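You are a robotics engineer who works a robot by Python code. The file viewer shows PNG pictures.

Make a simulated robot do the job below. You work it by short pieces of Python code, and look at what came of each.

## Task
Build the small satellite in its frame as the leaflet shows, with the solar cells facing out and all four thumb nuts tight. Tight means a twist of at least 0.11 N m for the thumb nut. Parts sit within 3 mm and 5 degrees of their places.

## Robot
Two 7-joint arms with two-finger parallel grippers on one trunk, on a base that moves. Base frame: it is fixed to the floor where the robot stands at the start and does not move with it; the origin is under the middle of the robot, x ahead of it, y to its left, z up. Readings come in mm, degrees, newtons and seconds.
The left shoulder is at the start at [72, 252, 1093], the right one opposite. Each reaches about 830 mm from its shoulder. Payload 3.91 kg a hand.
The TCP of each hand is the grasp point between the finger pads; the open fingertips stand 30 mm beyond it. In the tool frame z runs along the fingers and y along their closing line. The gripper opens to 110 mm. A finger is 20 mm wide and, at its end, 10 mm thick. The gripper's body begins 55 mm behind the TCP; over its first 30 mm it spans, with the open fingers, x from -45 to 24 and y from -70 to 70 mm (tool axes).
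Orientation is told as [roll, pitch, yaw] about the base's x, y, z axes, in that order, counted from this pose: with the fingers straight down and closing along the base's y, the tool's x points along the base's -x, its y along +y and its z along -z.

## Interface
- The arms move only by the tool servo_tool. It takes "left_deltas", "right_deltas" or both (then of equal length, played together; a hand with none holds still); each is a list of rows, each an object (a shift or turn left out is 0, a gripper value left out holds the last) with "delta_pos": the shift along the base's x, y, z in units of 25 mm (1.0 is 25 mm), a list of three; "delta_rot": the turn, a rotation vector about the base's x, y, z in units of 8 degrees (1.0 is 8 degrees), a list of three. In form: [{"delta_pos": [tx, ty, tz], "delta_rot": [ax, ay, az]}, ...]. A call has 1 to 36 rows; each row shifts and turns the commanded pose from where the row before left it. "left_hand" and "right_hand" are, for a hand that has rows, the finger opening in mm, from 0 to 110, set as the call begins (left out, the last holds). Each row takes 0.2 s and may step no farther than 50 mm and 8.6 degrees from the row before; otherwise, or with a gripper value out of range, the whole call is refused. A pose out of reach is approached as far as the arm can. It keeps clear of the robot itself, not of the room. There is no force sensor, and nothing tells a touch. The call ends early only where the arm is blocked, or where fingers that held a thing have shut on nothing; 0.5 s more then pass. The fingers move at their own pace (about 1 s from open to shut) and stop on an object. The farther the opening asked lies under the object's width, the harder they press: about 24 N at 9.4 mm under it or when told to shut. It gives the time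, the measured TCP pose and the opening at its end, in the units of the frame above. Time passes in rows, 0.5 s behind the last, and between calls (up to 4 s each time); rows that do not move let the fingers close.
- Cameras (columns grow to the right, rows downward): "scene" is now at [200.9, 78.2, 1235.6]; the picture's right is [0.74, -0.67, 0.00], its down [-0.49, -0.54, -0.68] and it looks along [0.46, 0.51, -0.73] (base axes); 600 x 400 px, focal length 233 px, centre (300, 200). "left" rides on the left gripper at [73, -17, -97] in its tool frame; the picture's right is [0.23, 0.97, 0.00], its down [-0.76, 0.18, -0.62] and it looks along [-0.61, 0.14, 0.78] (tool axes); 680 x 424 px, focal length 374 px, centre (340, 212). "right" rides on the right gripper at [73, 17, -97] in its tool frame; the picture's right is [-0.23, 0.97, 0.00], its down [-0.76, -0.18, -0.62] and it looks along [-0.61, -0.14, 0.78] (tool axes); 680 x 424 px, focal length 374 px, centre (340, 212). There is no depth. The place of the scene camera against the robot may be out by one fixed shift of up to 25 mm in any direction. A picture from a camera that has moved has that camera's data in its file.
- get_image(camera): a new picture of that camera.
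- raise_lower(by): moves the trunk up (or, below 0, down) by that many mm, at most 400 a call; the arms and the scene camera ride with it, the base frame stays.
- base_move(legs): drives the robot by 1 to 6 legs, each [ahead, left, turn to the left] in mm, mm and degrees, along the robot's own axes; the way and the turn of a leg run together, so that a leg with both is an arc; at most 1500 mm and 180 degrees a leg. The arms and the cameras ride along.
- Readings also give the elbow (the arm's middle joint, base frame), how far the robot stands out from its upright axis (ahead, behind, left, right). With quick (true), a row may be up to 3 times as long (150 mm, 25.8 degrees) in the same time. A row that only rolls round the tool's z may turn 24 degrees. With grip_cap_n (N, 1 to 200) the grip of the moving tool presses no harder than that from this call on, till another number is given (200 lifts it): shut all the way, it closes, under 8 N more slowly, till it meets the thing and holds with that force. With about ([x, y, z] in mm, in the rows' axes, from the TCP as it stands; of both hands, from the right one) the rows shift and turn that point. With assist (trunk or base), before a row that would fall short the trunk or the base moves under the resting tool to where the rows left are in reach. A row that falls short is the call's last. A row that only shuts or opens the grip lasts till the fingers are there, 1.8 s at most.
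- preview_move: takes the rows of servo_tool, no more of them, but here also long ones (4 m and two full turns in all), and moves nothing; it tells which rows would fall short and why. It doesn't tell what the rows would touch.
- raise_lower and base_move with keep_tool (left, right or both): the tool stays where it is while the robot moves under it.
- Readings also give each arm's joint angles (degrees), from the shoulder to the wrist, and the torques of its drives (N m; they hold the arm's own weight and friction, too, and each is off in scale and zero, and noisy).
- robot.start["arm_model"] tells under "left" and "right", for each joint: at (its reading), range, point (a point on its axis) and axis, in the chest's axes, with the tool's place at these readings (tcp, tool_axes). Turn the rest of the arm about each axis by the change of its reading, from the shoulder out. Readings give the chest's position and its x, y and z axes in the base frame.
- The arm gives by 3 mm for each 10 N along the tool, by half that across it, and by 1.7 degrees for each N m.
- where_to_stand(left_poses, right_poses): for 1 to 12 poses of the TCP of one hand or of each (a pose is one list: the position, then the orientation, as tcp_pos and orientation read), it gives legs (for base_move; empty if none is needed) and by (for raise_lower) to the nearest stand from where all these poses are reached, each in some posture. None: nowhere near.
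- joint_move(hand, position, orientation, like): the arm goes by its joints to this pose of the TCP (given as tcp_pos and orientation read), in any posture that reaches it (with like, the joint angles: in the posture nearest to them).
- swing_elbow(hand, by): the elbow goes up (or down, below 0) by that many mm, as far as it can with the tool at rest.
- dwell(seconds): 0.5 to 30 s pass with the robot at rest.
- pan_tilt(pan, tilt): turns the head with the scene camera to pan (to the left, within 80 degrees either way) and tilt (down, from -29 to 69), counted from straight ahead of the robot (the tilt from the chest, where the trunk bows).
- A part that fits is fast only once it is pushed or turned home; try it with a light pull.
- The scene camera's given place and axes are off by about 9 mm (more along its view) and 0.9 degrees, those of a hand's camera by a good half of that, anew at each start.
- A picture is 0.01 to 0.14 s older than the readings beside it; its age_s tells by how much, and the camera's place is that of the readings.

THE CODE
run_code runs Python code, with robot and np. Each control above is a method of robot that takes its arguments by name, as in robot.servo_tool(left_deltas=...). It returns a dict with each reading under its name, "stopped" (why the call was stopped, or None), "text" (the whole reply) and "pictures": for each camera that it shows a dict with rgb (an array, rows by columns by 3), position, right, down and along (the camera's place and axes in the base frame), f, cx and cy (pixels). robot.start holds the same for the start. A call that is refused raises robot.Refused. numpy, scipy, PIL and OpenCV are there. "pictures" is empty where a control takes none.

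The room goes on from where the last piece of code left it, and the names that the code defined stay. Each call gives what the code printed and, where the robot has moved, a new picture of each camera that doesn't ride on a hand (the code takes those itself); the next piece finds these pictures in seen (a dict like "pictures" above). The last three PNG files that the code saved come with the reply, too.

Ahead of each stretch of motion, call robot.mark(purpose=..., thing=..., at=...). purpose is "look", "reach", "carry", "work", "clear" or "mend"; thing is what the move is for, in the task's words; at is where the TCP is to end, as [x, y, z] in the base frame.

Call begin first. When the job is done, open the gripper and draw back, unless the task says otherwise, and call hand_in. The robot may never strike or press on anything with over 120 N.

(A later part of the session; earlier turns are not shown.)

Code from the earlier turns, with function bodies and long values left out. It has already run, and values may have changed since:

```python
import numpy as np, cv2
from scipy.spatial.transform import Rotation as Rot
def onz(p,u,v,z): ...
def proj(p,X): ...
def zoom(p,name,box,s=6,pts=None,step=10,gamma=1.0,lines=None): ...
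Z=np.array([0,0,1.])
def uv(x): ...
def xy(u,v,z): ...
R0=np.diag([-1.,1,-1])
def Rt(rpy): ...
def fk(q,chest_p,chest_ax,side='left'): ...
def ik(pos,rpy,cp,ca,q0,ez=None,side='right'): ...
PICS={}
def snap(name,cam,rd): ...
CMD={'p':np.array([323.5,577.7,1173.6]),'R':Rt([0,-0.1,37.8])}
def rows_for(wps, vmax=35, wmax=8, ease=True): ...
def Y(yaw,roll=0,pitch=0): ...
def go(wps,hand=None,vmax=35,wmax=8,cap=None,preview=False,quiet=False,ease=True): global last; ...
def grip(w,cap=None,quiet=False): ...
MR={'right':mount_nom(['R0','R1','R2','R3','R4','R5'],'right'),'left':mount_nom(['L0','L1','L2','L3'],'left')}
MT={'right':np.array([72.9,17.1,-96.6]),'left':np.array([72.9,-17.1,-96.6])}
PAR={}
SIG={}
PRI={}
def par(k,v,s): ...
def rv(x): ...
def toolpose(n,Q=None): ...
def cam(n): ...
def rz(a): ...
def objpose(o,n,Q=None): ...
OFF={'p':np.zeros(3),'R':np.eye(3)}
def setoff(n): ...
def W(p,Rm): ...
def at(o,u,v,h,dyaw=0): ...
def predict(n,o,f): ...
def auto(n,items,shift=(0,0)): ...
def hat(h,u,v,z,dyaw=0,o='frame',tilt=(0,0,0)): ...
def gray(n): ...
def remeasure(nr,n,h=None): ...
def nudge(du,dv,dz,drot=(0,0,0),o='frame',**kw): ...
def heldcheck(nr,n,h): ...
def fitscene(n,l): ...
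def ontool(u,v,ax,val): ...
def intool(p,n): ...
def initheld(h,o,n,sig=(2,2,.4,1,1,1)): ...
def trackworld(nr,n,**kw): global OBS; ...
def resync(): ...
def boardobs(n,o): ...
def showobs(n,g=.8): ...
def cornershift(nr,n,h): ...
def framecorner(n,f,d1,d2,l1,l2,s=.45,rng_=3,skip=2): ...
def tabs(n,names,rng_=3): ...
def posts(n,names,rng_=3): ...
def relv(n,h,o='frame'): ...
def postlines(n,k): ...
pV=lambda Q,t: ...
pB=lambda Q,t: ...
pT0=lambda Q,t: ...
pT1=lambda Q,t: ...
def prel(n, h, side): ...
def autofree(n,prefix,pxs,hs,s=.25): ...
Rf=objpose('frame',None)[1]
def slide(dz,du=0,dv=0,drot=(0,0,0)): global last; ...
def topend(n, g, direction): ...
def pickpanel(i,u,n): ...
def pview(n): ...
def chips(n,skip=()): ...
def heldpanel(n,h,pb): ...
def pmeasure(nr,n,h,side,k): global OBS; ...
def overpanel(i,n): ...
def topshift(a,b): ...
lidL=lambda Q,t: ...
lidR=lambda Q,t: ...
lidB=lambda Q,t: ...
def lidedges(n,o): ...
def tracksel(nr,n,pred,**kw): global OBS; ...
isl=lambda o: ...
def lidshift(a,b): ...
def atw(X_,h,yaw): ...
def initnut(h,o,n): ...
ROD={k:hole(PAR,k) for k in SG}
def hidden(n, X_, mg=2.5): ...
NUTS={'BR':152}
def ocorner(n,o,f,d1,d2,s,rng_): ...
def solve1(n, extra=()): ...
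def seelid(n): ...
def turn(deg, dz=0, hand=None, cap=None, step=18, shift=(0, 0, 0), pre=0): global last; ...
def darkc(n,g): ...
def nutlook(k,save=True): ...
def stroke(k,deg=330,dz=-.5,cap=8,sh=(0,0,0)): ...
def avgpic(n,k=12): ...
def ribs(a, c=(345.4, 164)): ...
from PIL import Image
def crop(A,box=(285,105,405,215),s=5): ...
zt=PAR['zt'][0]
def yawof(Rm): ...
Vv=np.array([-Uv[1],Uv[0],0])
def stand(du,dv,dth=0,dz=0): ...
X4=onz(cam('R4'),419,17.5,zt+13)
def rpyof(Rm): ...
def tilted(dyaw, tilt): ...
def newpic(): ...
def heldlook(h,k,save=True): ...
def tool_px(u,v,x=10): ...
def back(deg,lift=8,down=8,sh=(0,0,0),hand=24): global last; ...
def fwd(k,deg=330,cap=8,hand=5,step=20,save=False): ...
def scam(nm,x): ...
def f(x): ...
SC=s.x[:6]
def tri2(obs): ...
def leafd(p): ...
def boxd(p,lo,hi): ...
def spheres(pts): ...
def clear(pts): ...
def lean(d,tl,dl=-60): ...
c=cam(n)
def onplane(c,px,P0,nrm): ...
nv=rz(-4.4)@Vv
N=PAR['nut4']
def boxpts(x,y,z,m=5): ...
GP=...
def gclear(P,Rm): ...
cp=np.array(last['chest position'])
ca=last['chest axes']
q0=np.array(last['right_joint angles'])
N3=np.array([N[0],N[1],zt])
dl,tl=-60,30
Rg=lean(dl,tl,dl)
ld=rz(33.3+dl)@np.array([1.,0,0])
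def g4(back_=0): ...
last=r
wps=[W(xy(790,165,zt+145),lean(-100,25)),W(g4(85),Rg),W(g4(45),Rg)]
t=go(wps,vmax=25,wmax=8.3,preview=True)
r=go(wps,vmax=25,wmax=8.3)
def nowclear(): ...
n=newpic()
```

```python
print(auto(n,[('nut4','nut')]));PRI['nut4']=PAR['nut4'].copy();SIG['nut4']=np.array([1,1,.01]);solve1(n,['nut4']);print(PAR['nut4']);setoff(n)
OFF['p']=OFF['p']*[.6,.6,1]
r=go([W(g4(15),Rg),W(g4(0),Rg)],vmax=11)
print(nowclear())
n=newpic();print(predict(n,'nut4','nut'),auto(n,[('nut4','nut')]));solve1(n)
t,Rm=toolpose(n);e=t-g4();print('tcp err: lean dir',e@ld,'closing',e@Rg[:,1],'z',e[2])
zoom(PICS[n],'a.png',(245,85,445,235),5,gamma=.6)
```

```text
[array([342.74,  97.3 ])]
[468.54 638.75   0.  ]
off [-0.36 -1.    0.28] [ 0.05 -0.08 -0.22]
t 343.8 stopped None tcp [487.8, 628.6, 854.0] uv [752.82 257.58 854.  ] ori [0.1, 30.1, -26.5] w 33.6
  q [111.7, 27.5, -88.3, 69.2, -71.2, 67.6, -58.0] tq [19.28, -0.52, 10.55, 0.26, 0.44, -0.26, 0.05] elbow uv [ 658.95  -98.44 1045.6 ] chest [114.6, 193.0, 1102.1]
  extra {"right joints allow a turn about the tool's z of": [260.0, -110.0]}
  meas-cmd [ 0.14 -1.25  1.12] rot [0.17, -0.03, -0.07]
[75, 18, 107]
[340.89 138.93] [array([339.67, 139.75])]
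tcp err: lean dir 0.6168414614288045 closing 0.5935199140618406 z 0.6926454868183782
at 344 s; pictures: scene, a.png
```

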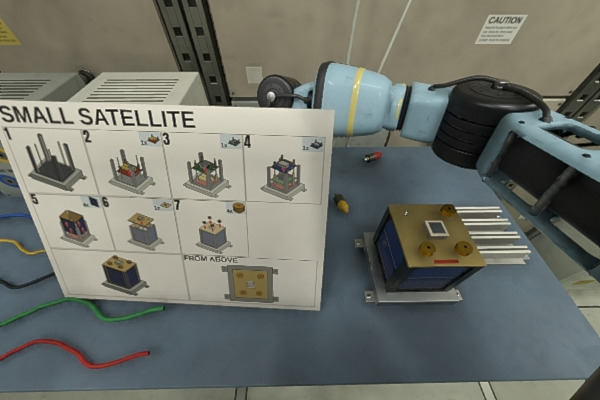

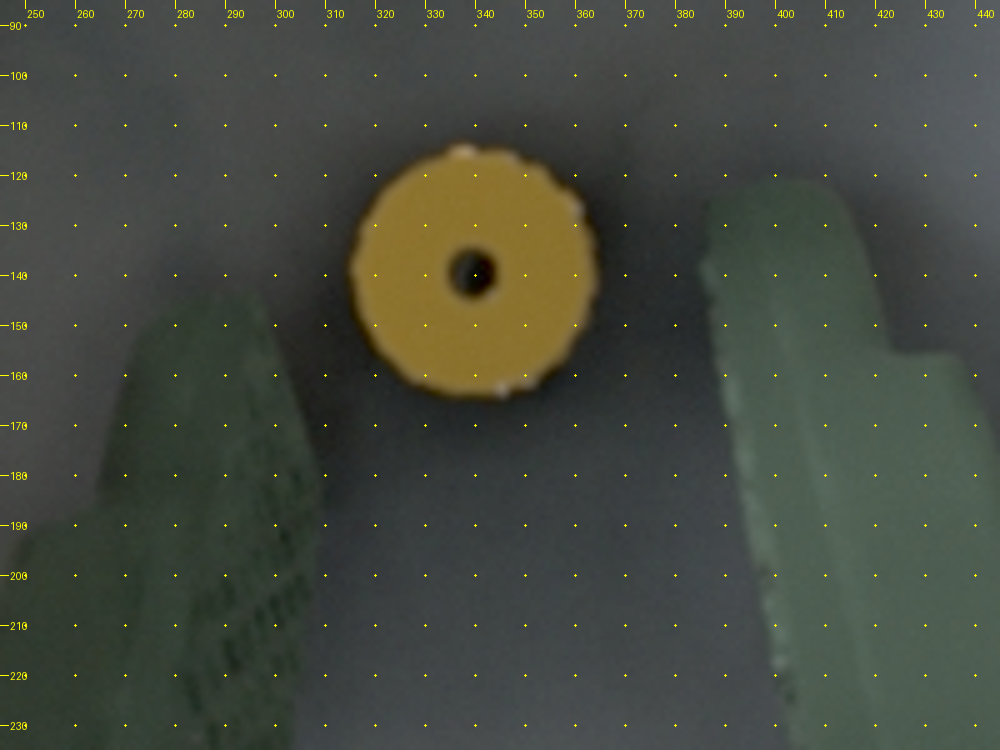

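```python
def g4(back_=0):
    N=PAR['nut4'];return np.array([N[0],N[1],zt+7.6])-ld*4.0-Rg[:,2]*(31.3+back_)
print(gclear(g4(),Rg))
setoff(n)
r=go([W(g4(0),Rg)],vmax=6)
print(nowclear())
n=newpic();print(predict(n,'nut4','nut'),auto(n,[('nut4','nut')]));solve1(n)
t,Rm=toolpose(n);e=t-g4();print('tcp err: lean dir',e@ld,'closing',e@Rg[:,1],'z',e[2])
for hh in(0,6.5,13): print('nut axis in tool',Rm.T@(np.array([*PAR['nut4'][:2],zt+hh])-t))
zoom(PICS[n],'a.png',(245,85,445,235),5,gamma=.6)
```

```text
{'gus': 41, 'leaf': 101, 'lock': 16, 'blue': 35}
off [ 0.6  -0.35  0.97] [ 0.1  -0.13 -0.03]
t 344.6 stopped None tcp [478.9, 632.4, 852.3] uv [747.47 265.64 852.3 ] ori [0.1, 29.9, -26.5] w 33.6
  q [111.7, 26.5, -88.4, 69.2, -71.6, 67.2, -57.0] tq [19.69, -0.31, 10.65, 0.35, 0.46, -0.26, 0.1] elbow uv [ 660.9   -92.19 1049.1 ] chest [114.5, 193.1, 1102.1]
  extra {"right joints allow a turn about the tool's z of": [260.0, -110.0]}
  meas-cmd [ 0.55 -1.46  0.32] rot [0.13, -0.26, 0.12]
[71, 17, 99]
[346.04 163.24] [array([345.08, 164.43])]
tcp err: lean dir 0.32425688170181416 closing 0.06278018330269144 z -0.903273820295567
nut axis in tool [-6.47 -0.08 35.27]
nut axis in tool [-3.23 -0.07 29.64]
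nut axis in tool [ 0.01 -0.06 24.  ]
at 345 s; pictures: scene, a.png
```

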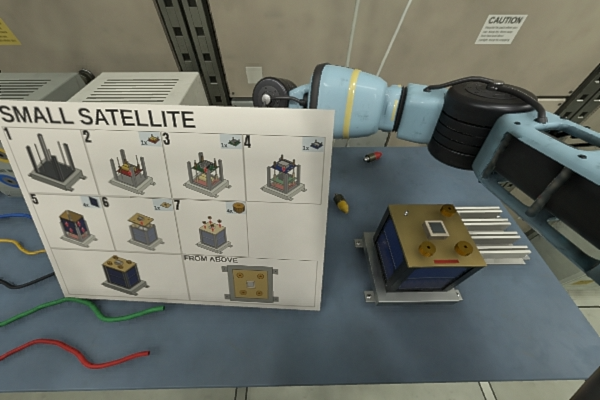

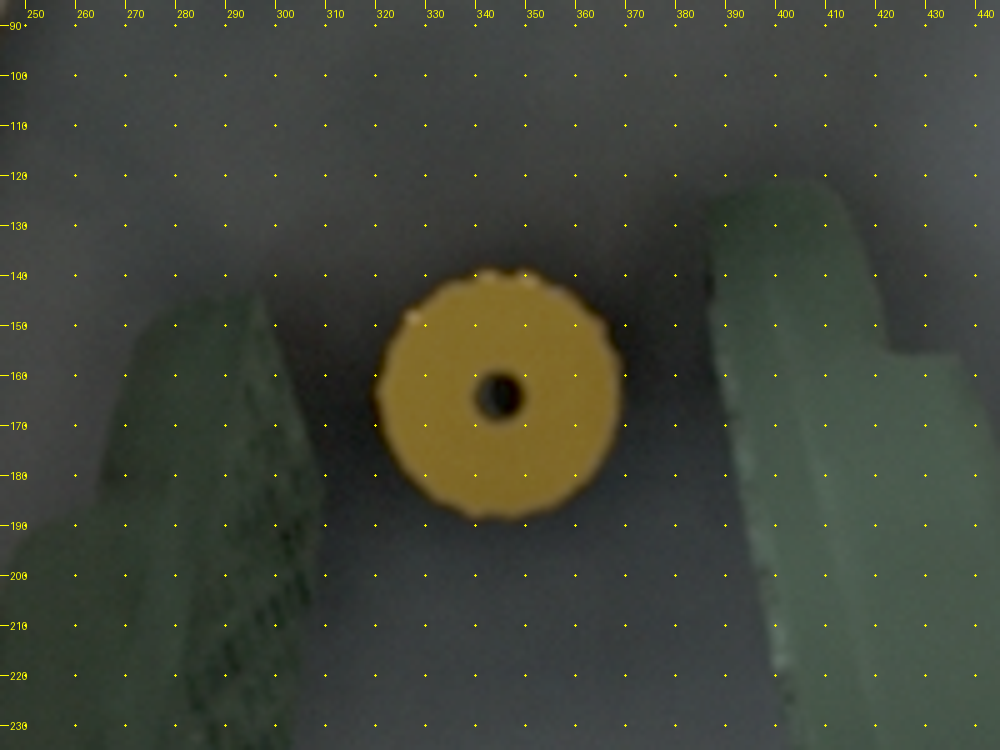

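```python
r=grip(6,cap=12,quiet=True);print(r['right_width'])
n=newpic();print(auto(n,[('nut4','nut')]));solve1(n)
t,Rm=toolpose(n);H=Rm@R0;x=H.T@(objpose('nut4',n)[0]-t);rr=np.degrees(Rot.from_matrix(H.T@rz(33.3+dl)).as_rotvec())
par('heldn4',[x[0],0,x[2],0,rr[1],0],np.array([.6,.3,.3,.01,.01,.01]));print(PAR['heldn4'],rr)
zoom(PICS[n],'a.png',(245,85,445,235),5,gamma=.6);G0=avgpic(0,8)
k='BL'
OFF['p']=np.array([.2,0,.9]);OFF['R']=np.eye(3)
tg=hat('heldn4',*ROD[k],139,dl);print(uv(tg[0]),rpyof(tg[1]))
wps=[(CMD['p']+Z*14+ld*4,CMD['R']),W(g4(100),Rg),W(xy(765,110,zt+175),Rg),W(xy(690,-5,zt+200),Rg),hat('heldn4',ROD[k][0]+20,ROD[k][1]-3,165,dl),hat('heldn4',*ROD[k],153,dl),tg]
rows,_,_=rows_for(wps,28,8);P=CMD['p'].copy();q=np.array(last['right_joint angles'])
for rw in rows[::1]:
    P=P+np.array(rw['delta_pos'])*25;wz=(P-Rg[:,2]*190)[2];q,e,pts=ik(P,rpyof(Rg),cp,ca,q,1049+(wz-1017)*.3);print(uv(P).round(),gclear(P,Rg),clear(pts),q[[3,5,6]].round())
print(go(wps,vmax=28,preview=True))
```

```text
15.9
[array([345.68, 165.67])]
[  7.27   0.   -35.67   0.   -29.83   0.  ] [ -0.22 -29.83   0.14]
[593.11 -19.33 990.91] [ -0.    29.83 -27.07]
[750. 264. 865.] {'gus': 43, 'leaf': 96, 'lock': 19, 'blue': 39} [69, 23, 102] [ 70.  68. -56.]
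[757. 252. 888.] {'gus': 47, 'leaf': 92, 'lock': 31, 'blue': 46} [70, 29, 114] [ 71.  71. -56.]
[764. 239. 910.] {'gus': 54, 'leaf': 88, 'lock': 43, 'blue': 63} [75, 36, 127] [ 71.  75. -56.]
[771. 227. 933.] {'gus': 65, 'leaf': 85, 'lock': 56, 'blue': 84} [82, 43, 139] [ 71.  78. -56.]
[772. 206. 947.] {'gus': 72, 'leaf': 83, 'lock': 80, 'blue': 98} [91, 51, 160] [ 74.  80. -56.]
[770. 181. 959.] {'gus': 83, 'leaf': 80, 'lock': 107, 'blue': 110} [102, 59, 185] [ 78.  81. -55.]
[768. 157. 970.] {'gus': 92, 'leaf': 76, 'lock': 133, 'blue': 121} [116, 67, 210] [ 81.  83. -55.]
[766. 133. 981.] {'gus': 102, 'leaf': 74, 'lock': 160, 'blue': 134} [119, 74, 235] [ 84.  84. -55.]
[764. 109. 993.] {'gus': 109, 'leaf': 81, 'lock': 186, 'blue': 150} [124, 80, 261] [ 87.  86. -56.]
[750.  87. 997.] {'gus': 108, 'leaf': 84, 'lock': 209, 'blue': 161} [120, 86, 283] [ 92.  86. -54.]
[ 735.   65. 1002.] {'gus': 113, 'leaf': 75, 'lock': 231, 'blue': 176} [121, 92, 306] [ 97.  86. -54.]
[ 721.   43. 1007.] {'gus': 124, 'leaf': 69, 'lock': 254, 'blue': 193} [125, 99, 329] [101.  86. -53.]
[ 707.   21. 1012.] {'gus': 136, 'leaf': 73, 'lock': 277, 'blue': 212} [134, 107, 351] [105.  87. -53.]
[ 692.   -1. 1017.] {'gus': 148, 'leaf': 84, 'lock': 300, 'blue': 233} [145, 114, 375] [109.  87. -53.]
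[ 668.  -10. 1017.] {'gus': 146, 'leaf': 81, 'lock': 312, 'blue': 246} [143, 120, 386] [115.  86. -51.]
[ 642.  -16. 1017.] {'gus': 145, 'leaf': 75, 'lock': 323, 'blue': 260} [141, 125, 395] [120.  85. -49.]
[ 616.  -22. 1017.] {'gus': 148, 'leaf': 78, 'lock': 336, 'blue': 276} [143, 130, 406] [126.  84. -46.]
[ 593.  -19. 1004.] {'gus': 146, 'leaf': 75, 'lock': 339, 'blue': 279} [137, 114, 408] [131.  81. -44.]
[593. -19. 991.] {'gus': 146, 'leaf': 70, 'lock': 336, 'blue': 271} [135, 101, 406] [132.  80. -45.]
every row is in reach
at 346 s; pictures: scene, a.png
```

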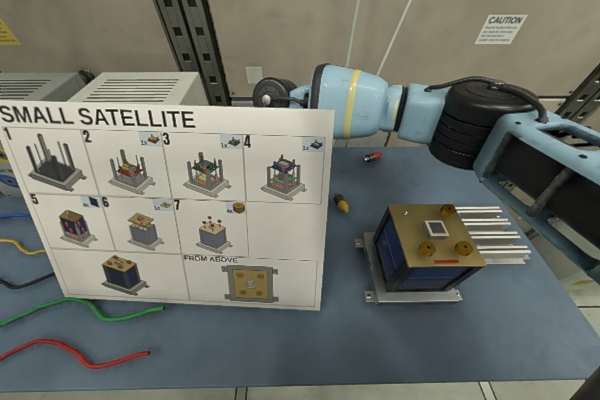

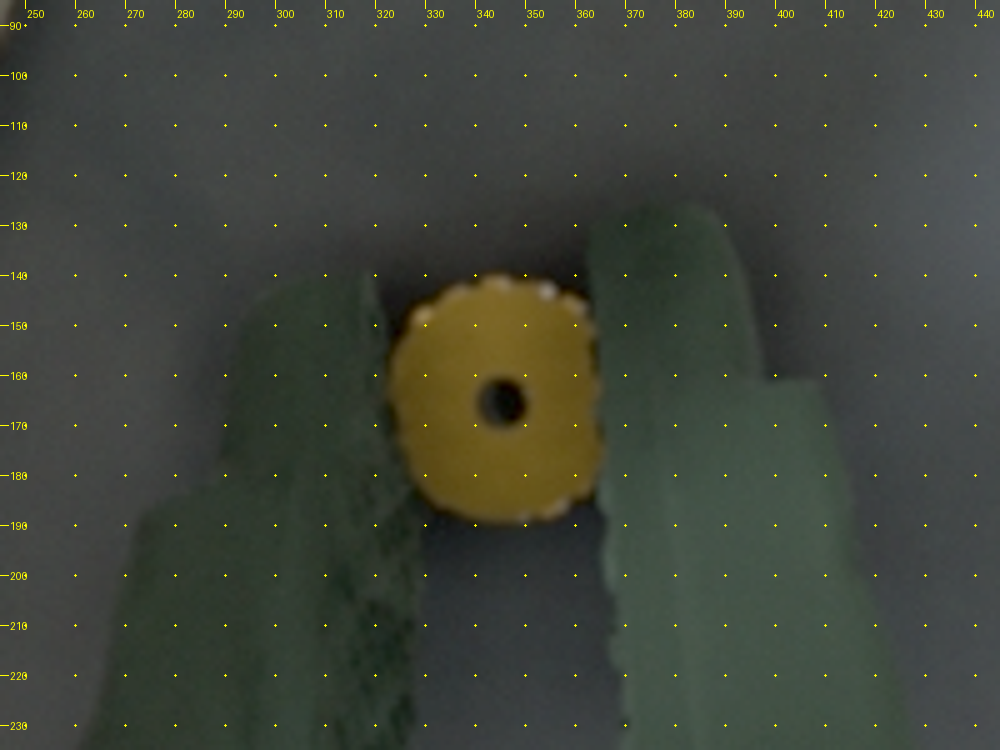

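```python
robot.mark(purpose="carry",thing="thumb nut",at=[float(a) for a in hat('heldn4',*ROD[k],127,dl)[0]])
r=go(wps,vmax=28);print(r['right_width'])
n,d=heldlook('heldn4',k)
Image.fromarray(PICS[n]['rgb']).resize((1360,848),Image.BICUBIC).save('b.png')
p=snap('S22','scene',last);zoom(p,'c.png',(365,165,475,265),10)
```

```text
t 350.4 stopped None tcp [507.8, 307.7, 992.2] uv [593.36 -21.62 992.2 ] ori [0.2, 29.8, -26.8] w 15.9
  q [119.2, 84.6, -75.7, 131.9, -60.0, 78.5, -45.7] tq [7.68, -0.68, 9.4, -1.82, 0.37, -0.26, 0.11] elbow uv [ 530.6  -385.27 1098.5 ] chest [116.1, 192.8, 1104.0]
  extra {"right joints allow a turn about the tool's z of": [210.0, -120.0]}
  meas-cmd [ 1.47 -1.78  1.29] rot [0.14, -0.11, 0.17]
15.9
off [ 1.44 -1.79  1.57] [ 0.17 -0.05  0.21]
R137 (9, np.float64(0.6863698846234274)) px [array([345.12, 166.21])] held [  7.44  -0.25 -35.61   0.   -29.83   0.  ] nut-rod [ -0.02  -2.41 139.64] axis [-0.13 -0.11 57.3 ] T [-0.19 -0.03 -0.01  0.    0.   -0.01]
at 350 s; pictures: scene, a.png, b.png, c.png
```

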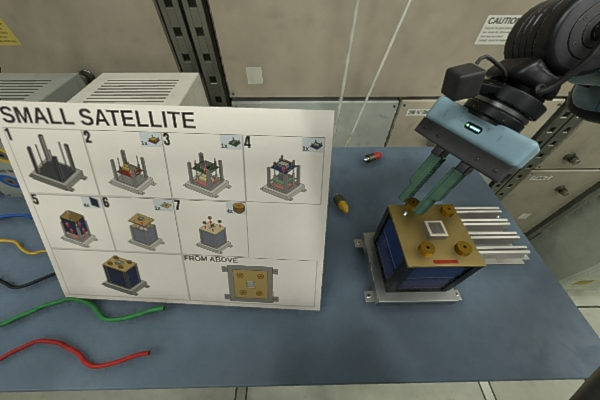

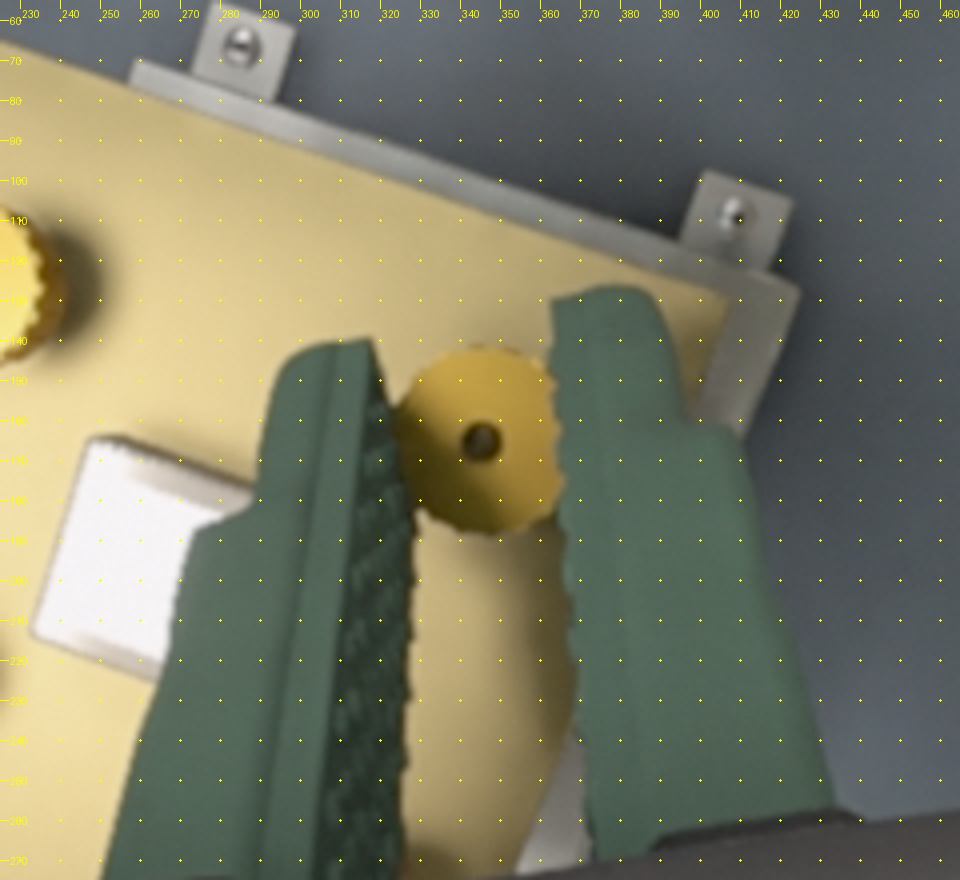

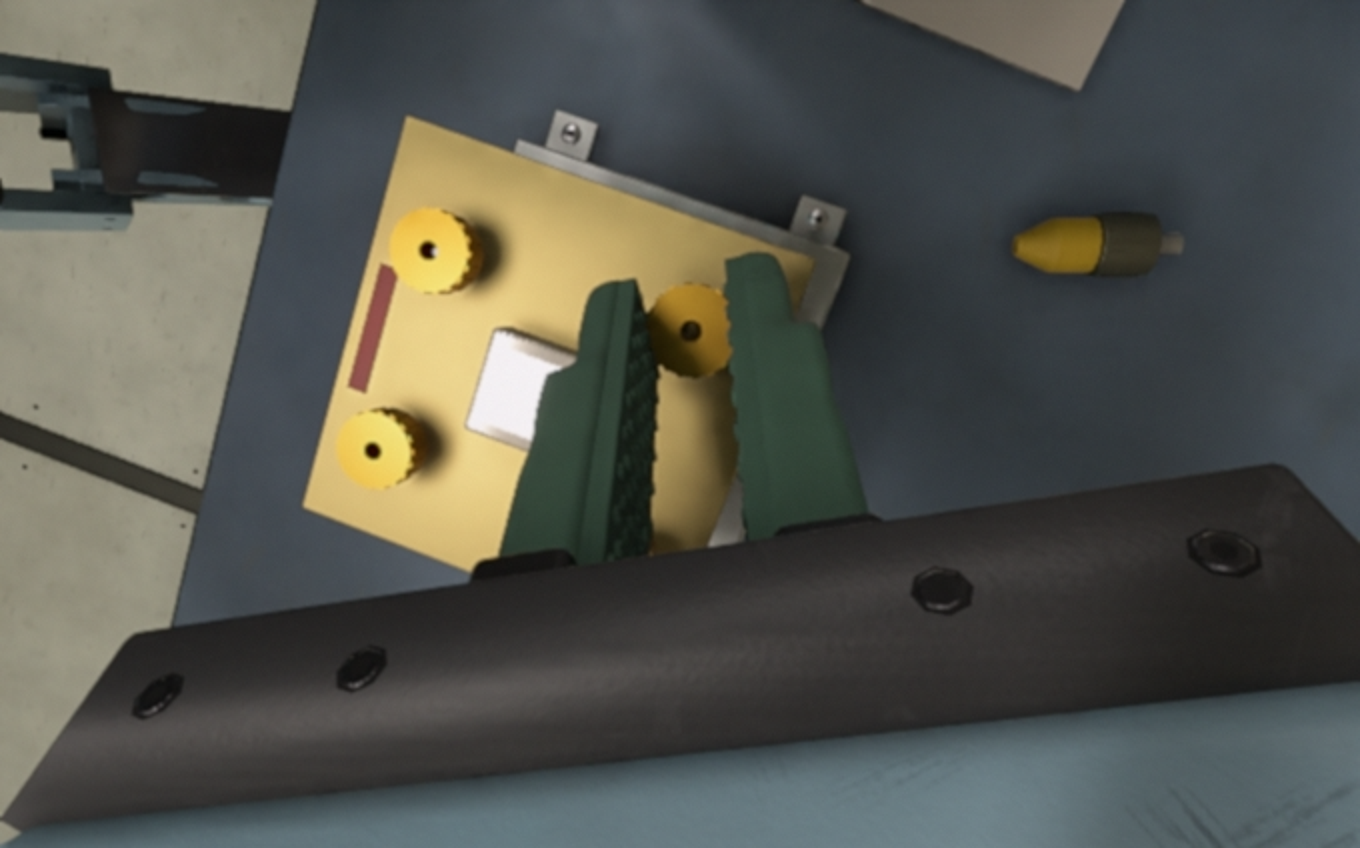

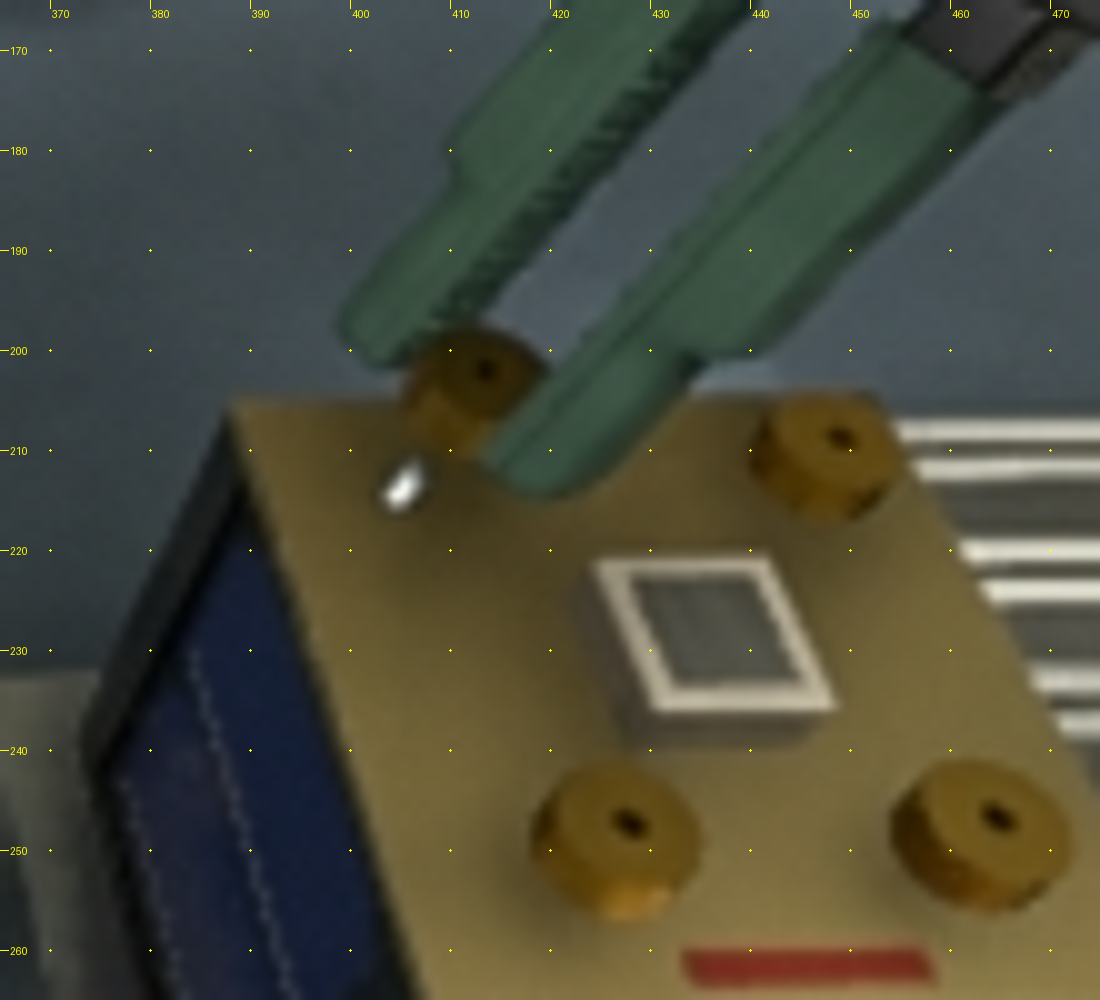

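```python
r=nudge(0,1.7,-4.3,vmax=3,quiet=True)
n,d=heldlook('heldn4',k,True)
```

```text
off [ 0.81 -0.67  0.72] [ 0.16 -0.07 -0.31]
R138 (8, np.float64(0.4579556818970944)) px [array([345.37, 165.98])] held [  7.38  -0.14 -35.63   0.   -29.83   0.  ] nut-rod [  0.22   0.74 134.5 ] axis [-0.14 -0.1  57.3 ] T [ 0.67 -0.15 -0.16 -0.   -0.03 -0.01]
at 351 s; pictures: scene, a.png
```

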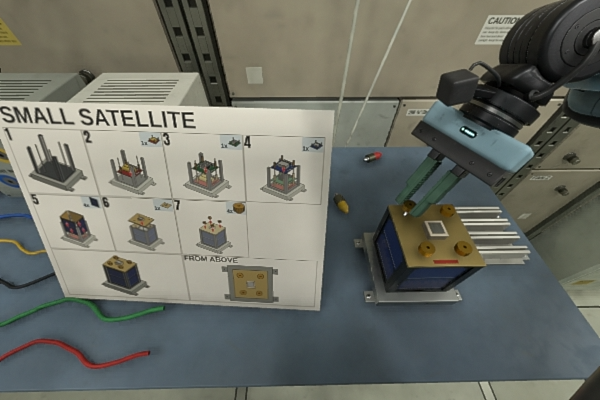

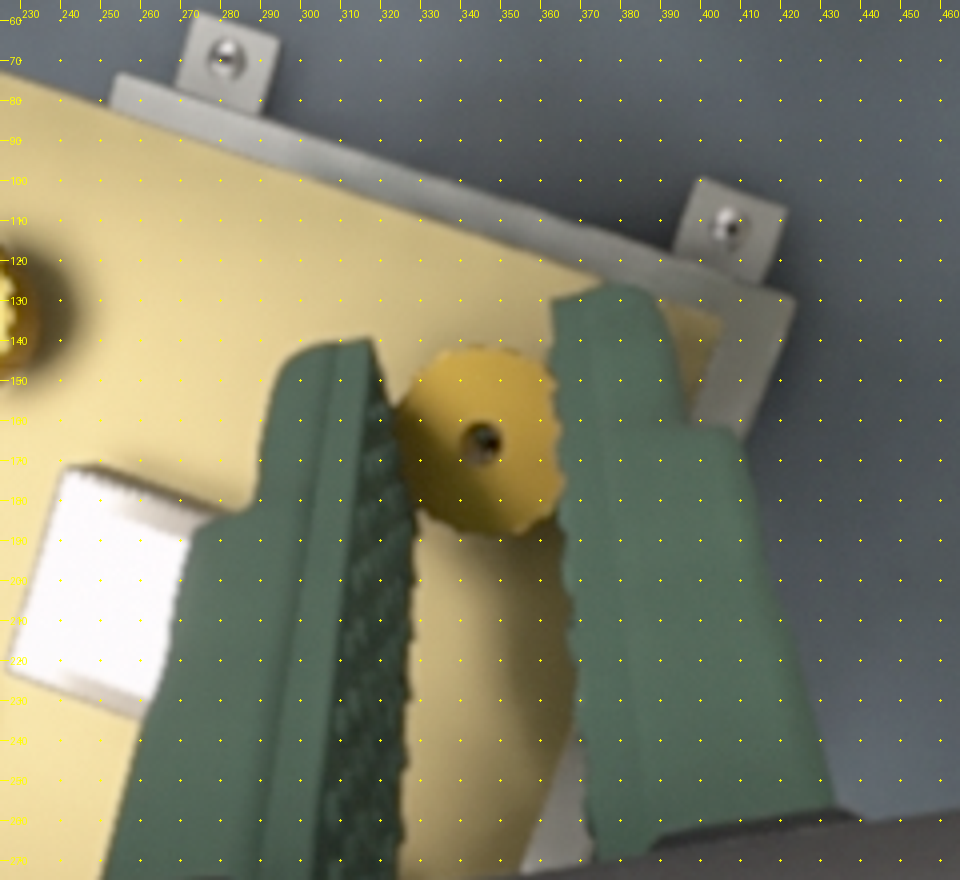

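```python
r=go([(CMD['p']+Rf@np.array([-.1,-.3,-2]),CMD['R']),(CMD['p']+Rf@np.array([-.1,-.3,-8.2]),CMD['R'])],vmax=2)
n,d=heldlook('heldn4',k,True)
p=snap('S23','scene',last);zoom(p,'c.png',(365,165,475,265),10)
```

```text
t 352.8 stopped None tcp [505.9, 310.2, 979.7] uv [593.14 -18.48 979.7 ] ori [0.2, 29.8, -27.2] w 16.0
  q [117.5, 84.8, -76.6, 132.5, -61.9, 76.6, -45.7] tq [6.88, 0.22, 9.13, -0.97, 0.25, -0.3, 0.03] elbow uv [ 531.02 -386.63 1097.8 ] chest [116.2, 192.8, 1104.0]
  extra {"right joints allow a turn about the tool's z of": [210.0, -120.0]}
  meas-cmd [ 0.41 -0.4   1.29] rot [0.14, -0.11, -0.23]
off [ 0.81 -1.26  1.07] [ 0.14 -0.08 -0.26]
R139 (8, np.float64(0.6573553156341073)) px [array([343.29, 167.77])] held [  7.91  -1.06 -35.51   0.   -29.83   0.  ] nut-rod [ -0.75  -0.99 126.49] axis [-0.15 -0.07 57.3 ] T [-0.01 -0.38 -0.11 -0.    0.01 -0.01]
at 353 s; pictures: scene, a.png, c.png
```

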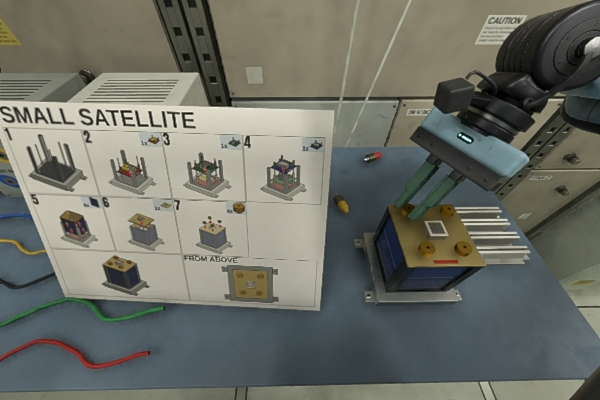

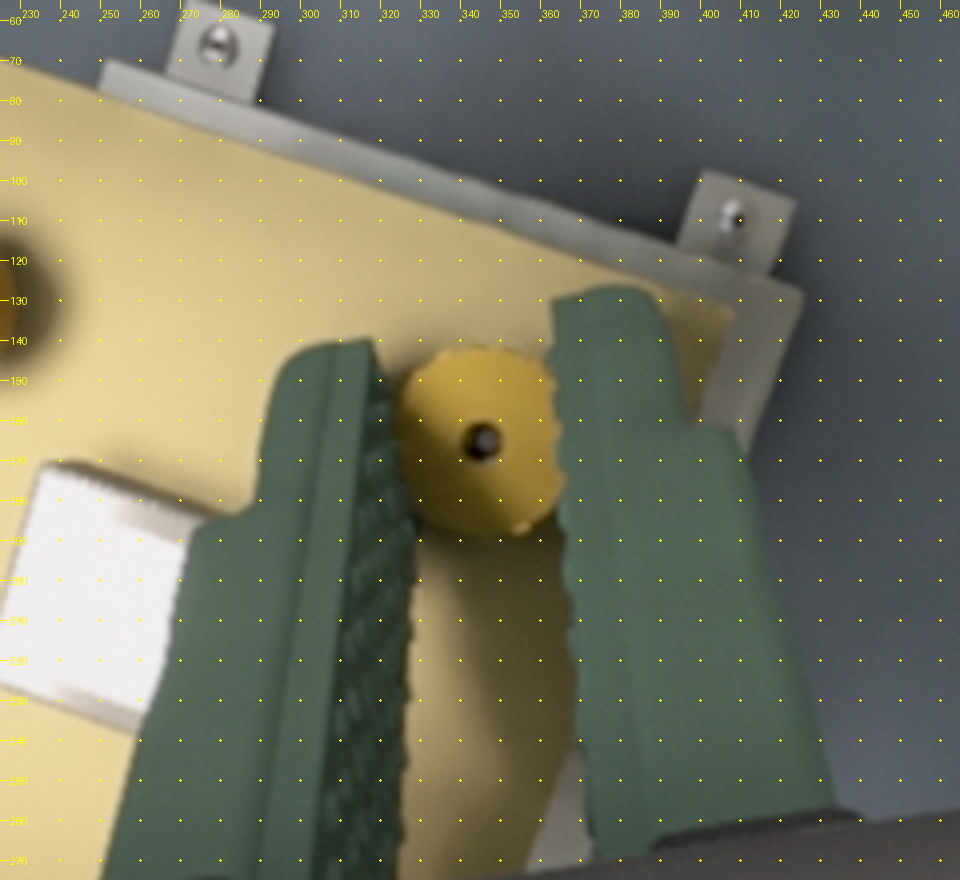

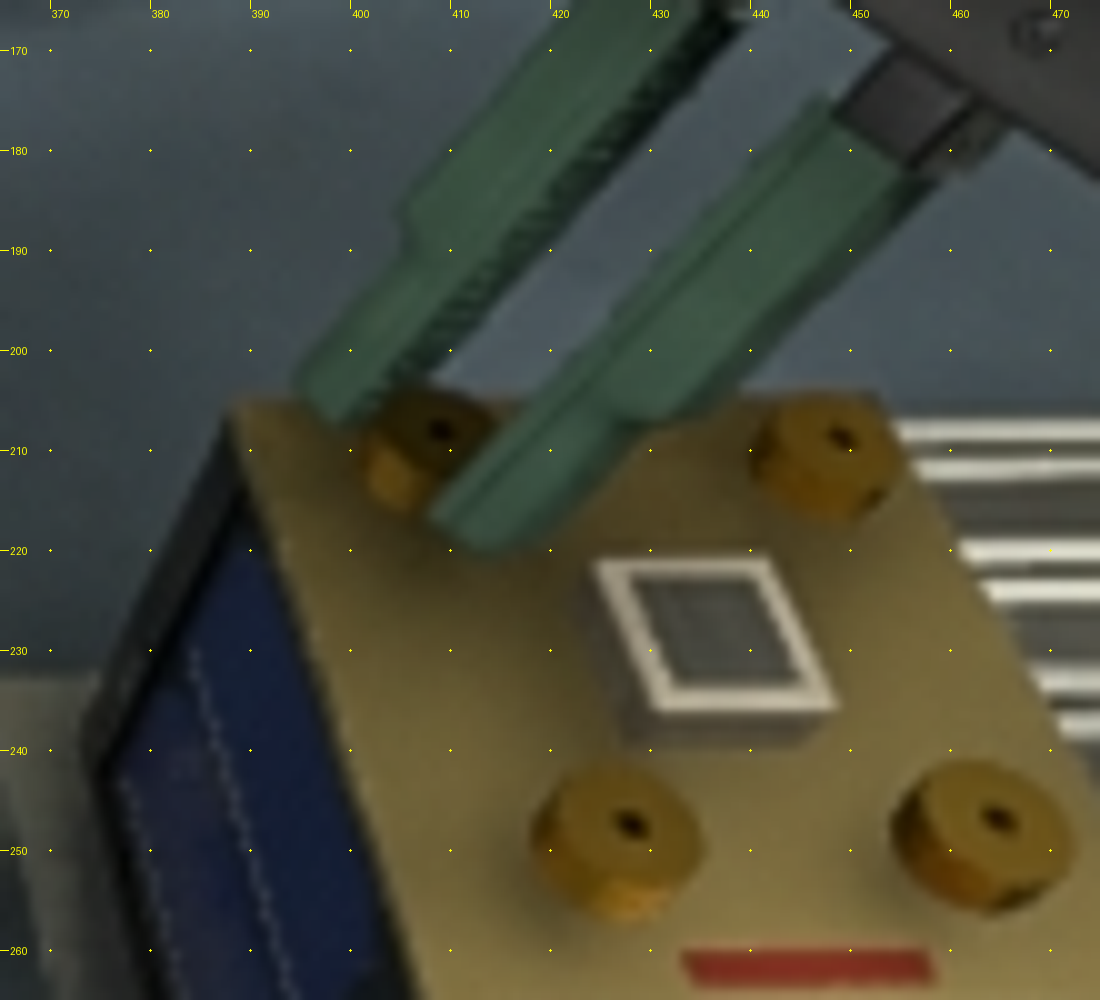

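```python
from PIL import ImageDraw
def housing(nm,w=21,d0=-2,d1=-25):
    rd=PICS[nm]['rd'];t=np.array(rd['right_tcp_pos']);Rm=Rt(rd['right_orientation'])
    L=np.array([[a*w,b*w,d] for d in(d0,d1) for a,b in[(-1,-1),(1,-1),(1,1),(-1,1)]])
    T=MT['right']+L@MR['right'].T
    return T,proj(scam(nm,SC),t+T@Rm.T)
ims=[]
for nm in('S20','S21','S23'):
    T,px=housing(nm);c0=px.mean(0).round().astype(int);box=(c0[0]-45,c0[1]-45,c0[0]+45,c0[1]+45)
    a=(255*(PICS[nm]['rgb']/255)**.5).astype('uint8');im=Image.fromarray(a).crop(box).resize((630,630),Image.BICUBIC);dr=ImageDraw.Draw(im);q_=(px-box[:2])*7
    for i in range(4):
        for a_,b_ in[(i,(i+1)%4),(i+4,(i+1)%4+4),(i,i+4)]: dr.line([tuple(q_[a_]),tuple(q_[b_])],fill=(255,0,0))
    ims.append(np.array(im))
Image.fromarray(np.hstack(ims)).save('a.png');print(T,np.hypot(T[:,0],T[:,1]))
BL=objpose('frame',None)[0]+Rf@np.array([*ROD['BL'],162.])
print(min(leafd(uv(BL+Y(y)@p_)) for y in range(0,360,3) for p_ in T))
```

```text
[[  94.89    0.68  -85.08]
 [  85.32   41.57  -85.08]
 [  53.33   34.09 -111.25]
 [  62.9    -6.81 -111.25]
 [ 108.85    3.95 -103.08]
 [  99.27   44.84 -103.07]
 [  67.28   37.36 -129.24]
 [  76.86   -3.54 -129.24]] [ 94.9   94.91  63.3   63.27 108.92 108.93  76.96  76.94]
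15.577614259523898
at 353 s; pictures: a.png
```

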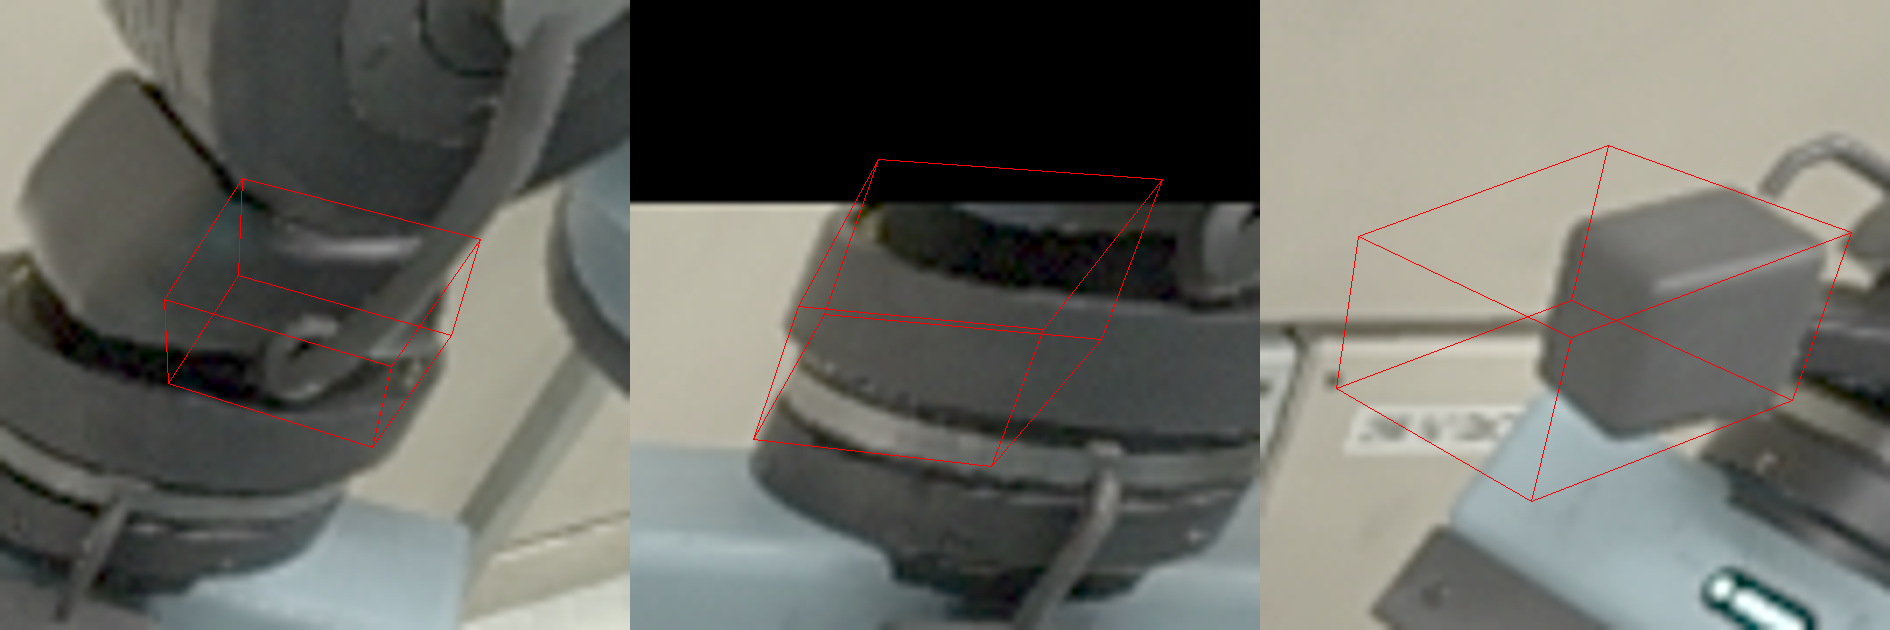

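```python
q,e,_=ik(BL,[0,0,33+60],np.array(last['chest position']),last['chest axes'],np.array(last['right_joint angles'])+[0,0,0,0,0,0,-110],1100);print(q,e)
dS=60+(q[6]+163) if e<.5 else 50
print(dS)
OFF['p']=np.array([.5,-.6,1.0]);OFF['R']=np.eye(3)
wps=[(CMD['p']+Z*16,CMD['R']),W(BL+Z*17+ld*5,lean(0,13)),at('frame',*ROD[k],176,dS-5),at('frame',*ROD[k],174,dS)]
t=go(wps,vmax=10,preview=True);print(t);assert 'every row' in t
robot.mark(purpose="reach",thing="thumb nut",at=[float(a) for a in BL])
r=grip(22,quiet=True);assert r['right_width']>20
r=go(wps,vmax=10)
NUTS[k]=140.2
a=nutlook(k)
```

```text
[ 119.05   65.83  -71.63  137.25  -77.45  102.   -140.56] 0.00012272865679899495
82.43652058163138
every row is in reach
t 358.0 stopped None tcp [496.6, 313.8, 990.8] uv [587.35 -10.37 990.8 ] ori [0.0, -0.2, 115.4] w 21.6
  q [125.4, 66.2, -75.4, 136.7, -74.5, 101.4, -163.1] tq [10.51, -1.38, 8.4, -2.63, 0.07, 0.17, 0.04] elbow uv [ 604.27 -307.91 1112.2 ] chest [114.8, 193.4, 1100.4]
  extra {"right joints allow a turn about the tool's z of": [340.0, -10.0]}
  meas-cmd [ 0.75 -1.48 -0.45] rot [0.18, 0.09, 0.04]
R140 fit 6 0.56 tcp-rod [ -1.13   0.16 173.27] off [-0.54 -1.08  0.27] hole px [342.49 153.34] nut top 140.34 (miss 0.2 px)
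at 358 s; pictures: scene, a.png
```

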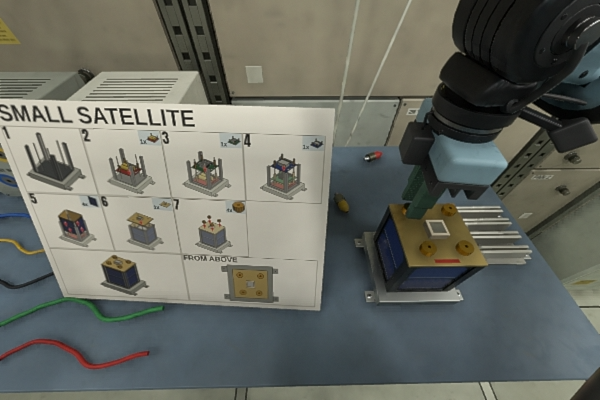

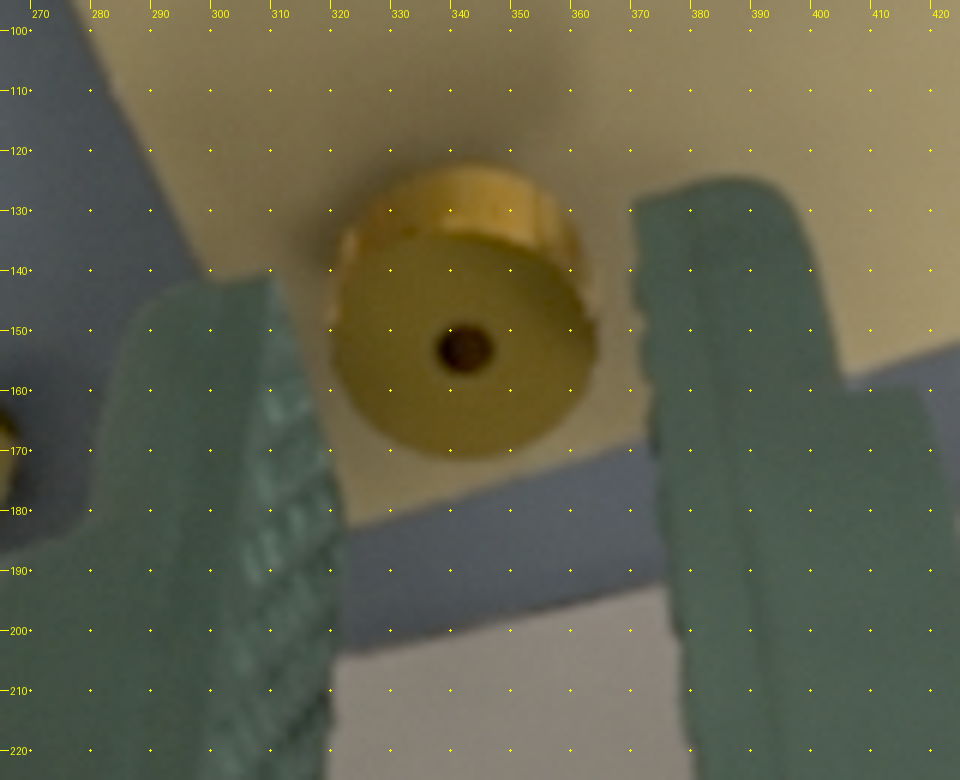

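```python
r=go([(CMD['p']+Rf@np.array([.7,0,-2]),CMD['R']),(CMD['p']+Rf@np.array([.7,0,-11.3]),CMD['R'])],vmax=5,quiet=True)
a=nutlook(k,False);assert np.linalg.norm(a[1][:2])<1.2 and a[1][2]<164.5
S_a=snap('S24','scene',last)
robot.mark(purpose="work",thing="thumb nut",at=[float(a) for a in last['right_tcp_pos']])
NUTS[k]=139.6
a=fwd(k,329,step=16,save=True)
```

```text
R141 fit 7 0.54 tcp-rod [ -0.11  -0.27 162.11] off [-0.03 -1.27  0.41] hole px [345.25 167.89] nut top 140.26 (miss 0.2 px)
turn 329 t 365.1 None J7 164.4 w 16.1 rot err [ 0.14  0.03 -0.36] tq [11.5, -3.11, 10.37, -2.22, 0.3, -0.24, 0.12]
R142 fit 7 1.15 tcp-rod [ -0.14   0.21 161.43] off [-0.32 -0.88 -0.27] hole px [345.37 166.71] nut top 139.58 (miss 0.4 px)
at 365 s; pictures: scene, a.png
```

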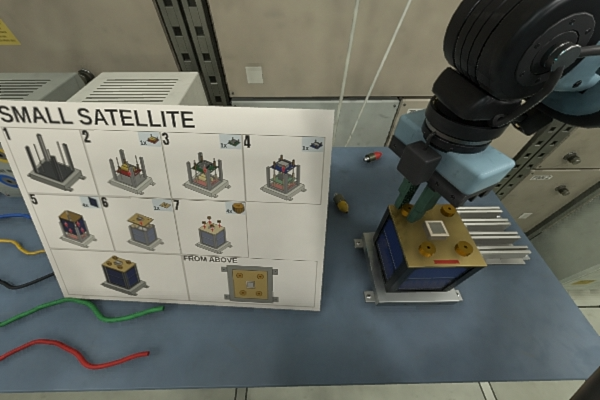

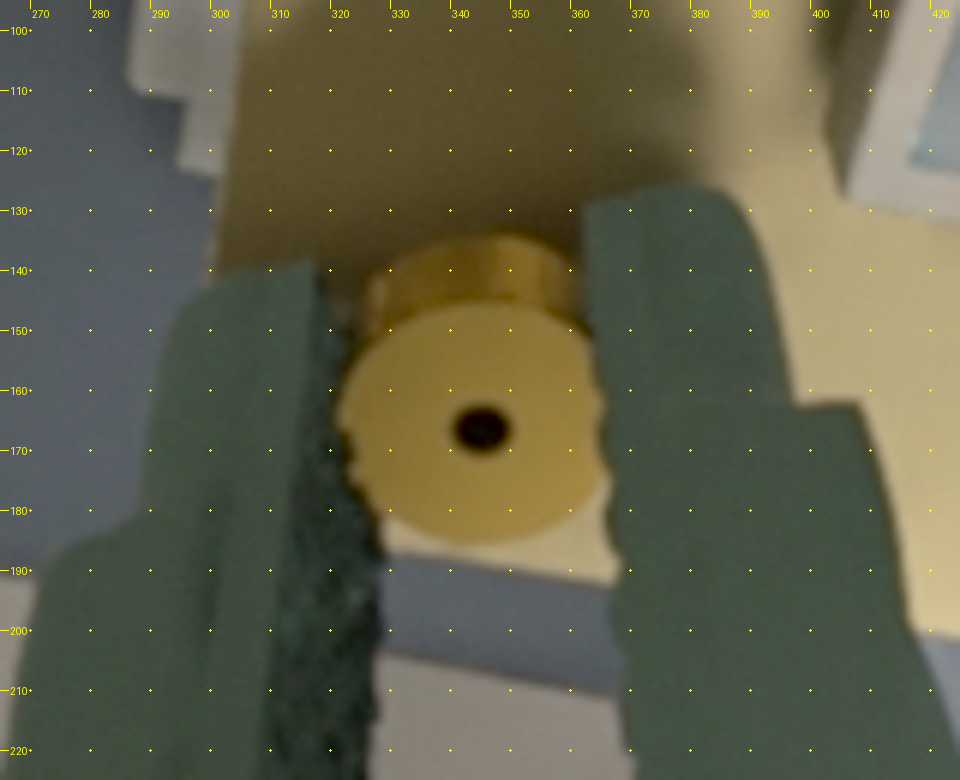

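```python
NUTS[k]=138.6
for i in range(3):
    dg=min(331,last['right_joint angles'][6]+166)
    back(dg,0,0,hand=22.5)
    a=nutlook(k,False);assert np.linalg.norm(a[1][:2])<1.3 and a[1][2]<164.5
    fwd(k,min(332,166-last['right_joint angles'][6]),save=(i==2))
```

```text
back 330.4 t 369.6 None J7 -164.8 w 22.3 tq [10.52, -0.3, 8.62, -1.92, -0.04, 0.1, 0.11] err [-0.74 -1.16  1.25]
R143 fit 7 0.72 tcp-rod [ -0.52   0.35 162.74] off [-0.72 -0.97  1.04] hole px [343.04 165.24] nut top 139.78 (miss 0.2 px)
turn 330.8 t 374.3 None J7 164.6 w 15.8 rot err [-0.14 -0.03  0.04] tq [10.03, -3.12, 9.26, -1.61, 0.87, 0.03, 0.14]
R144 fit 7 1.2 tcp-rod [ -0.3    0.69 161.37] off [-0.71 -0.57 -0.33] hole px [345.15 164.98] nut top 138.90 (miss 0.5 px)
back 330.6 t 378.3 None J7 -164.6 w 23.0 tq [9.93, -0.26, 8.83, -2.29, -0.17, 0.07, 0.09] err [-1.34  0.04  0.65]
R145 fit 7 0.59 tcp-rod [ -0.69   1.42 162.21] off [-1.44 -0.17  0.51] hole px [342.25 162.97] nut top 139.10 (miss 0.1 px)
Traceback (most recent call last):
  File "code143", line 5, in <module>
    a=nutlook(k,False);assert np.linalg.norm(a[1][:2])<1.3 and a[1][2]<164.5
                              ^^^^^^^^^^^^^^^^^^^^^^^^^^^^^^^^^^^^^^^^^^^^^^
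AssertionError
at 378 s; pictures: scene
```

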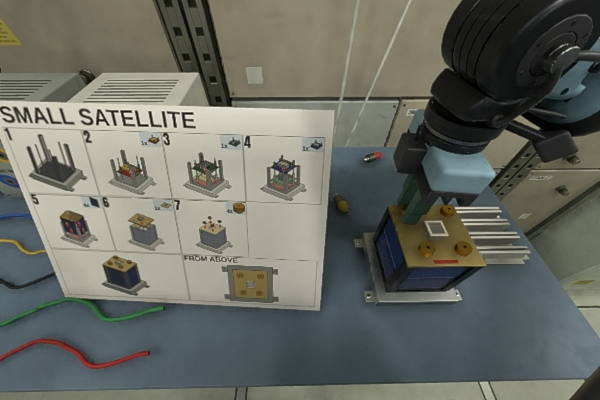

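```python
def fwd2(k,deg,sh=(0,0),cap=8,hand=5,step=20,save=False):
    global last
    n_=int(np.ceil(deg/step))+1;w=np.ones(n_);w[0]=w[-1]=.5;w/=w.sum();ax=CMD['R'][:,2];s=Rf@np.array([*sh,0.])
    rows=([{'delta_pos':[float(a) for a in s/25]}] if np.any(s) else [])+[{}]+[{'delta_rot':[float(a) for a in ax*deg*x/8]} for x in w]
    r=robot.servo_tool(right_deltas=rows,right_hand=hand,grip_cap_n=cap);last=r
    CMD['p']=CMD['p']+s;CMD['R']=rv(ax*deg)@CMD['R']
    print('turn',deg,'t',r['t'],r['stopped'],'J7',r['right_joint angles'][6],'w',r['right_width'],'tq',r['right_joint torques']);assert r['stopped'] is None
    return nutlook(k,save)
fwd2(k,331,sh=(.45,-.75))
back(min(331,last['right_joint angles'][6]+166),0,0,hand=22.5)
a=nutlook(k,False);assert np.linalg.norm(a[1][:2])<2 and a[1][2]<164.5
e=a[1][:2];fwd2(k,min(332,166-last['right_joint angles'][6]),sh=tuple(-e*.5) if np.linalg.norm(e)>.9 else (0,0),save=True)
```

```text
turn 331 t 383.5 None J7 164.8 w 16.0 tq [10.48, -2.2, 9.81, -2.86, -0.15, 0.09, 0.02]
R146 fit 7 1.04 tcp-rod [  0.2   -0.14 161.3 ] off [-0.63 -0.6  -0.4 ] hole px [345.53 165.88] nut top 138.26 (miss 0.2 px)
back 330.8 t 388.1 None J7 -164.4 w 23.0 tq [9.88, -0.39, 8.42, -1.73, -0.13, 0.04, 0.12] err [-1.72 -0.28  0.75]
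R147 fit 7 0.73 tcp-rod [ -0.23  -0.18 162.43] off [-0.96 -0.87  0.73] hole px [344.38 164.85] nut top 138.48 (miss 0.1 px)
turn 330.4 t 393.3 None J7 164.5 w 15.9 tq [11.76, -2.72, 10.7, -3.26, -0.01, 0.3, 0.05]
R148 fit 7 0.94 tcp-rod [ -0.03   0.06 161.13] off [-0.93 -0.56 -0.57] hole px [345.41 164.91] nut top 137.82 (miss 0.4 px)
at 393 s; pictures: scene, a.png
```

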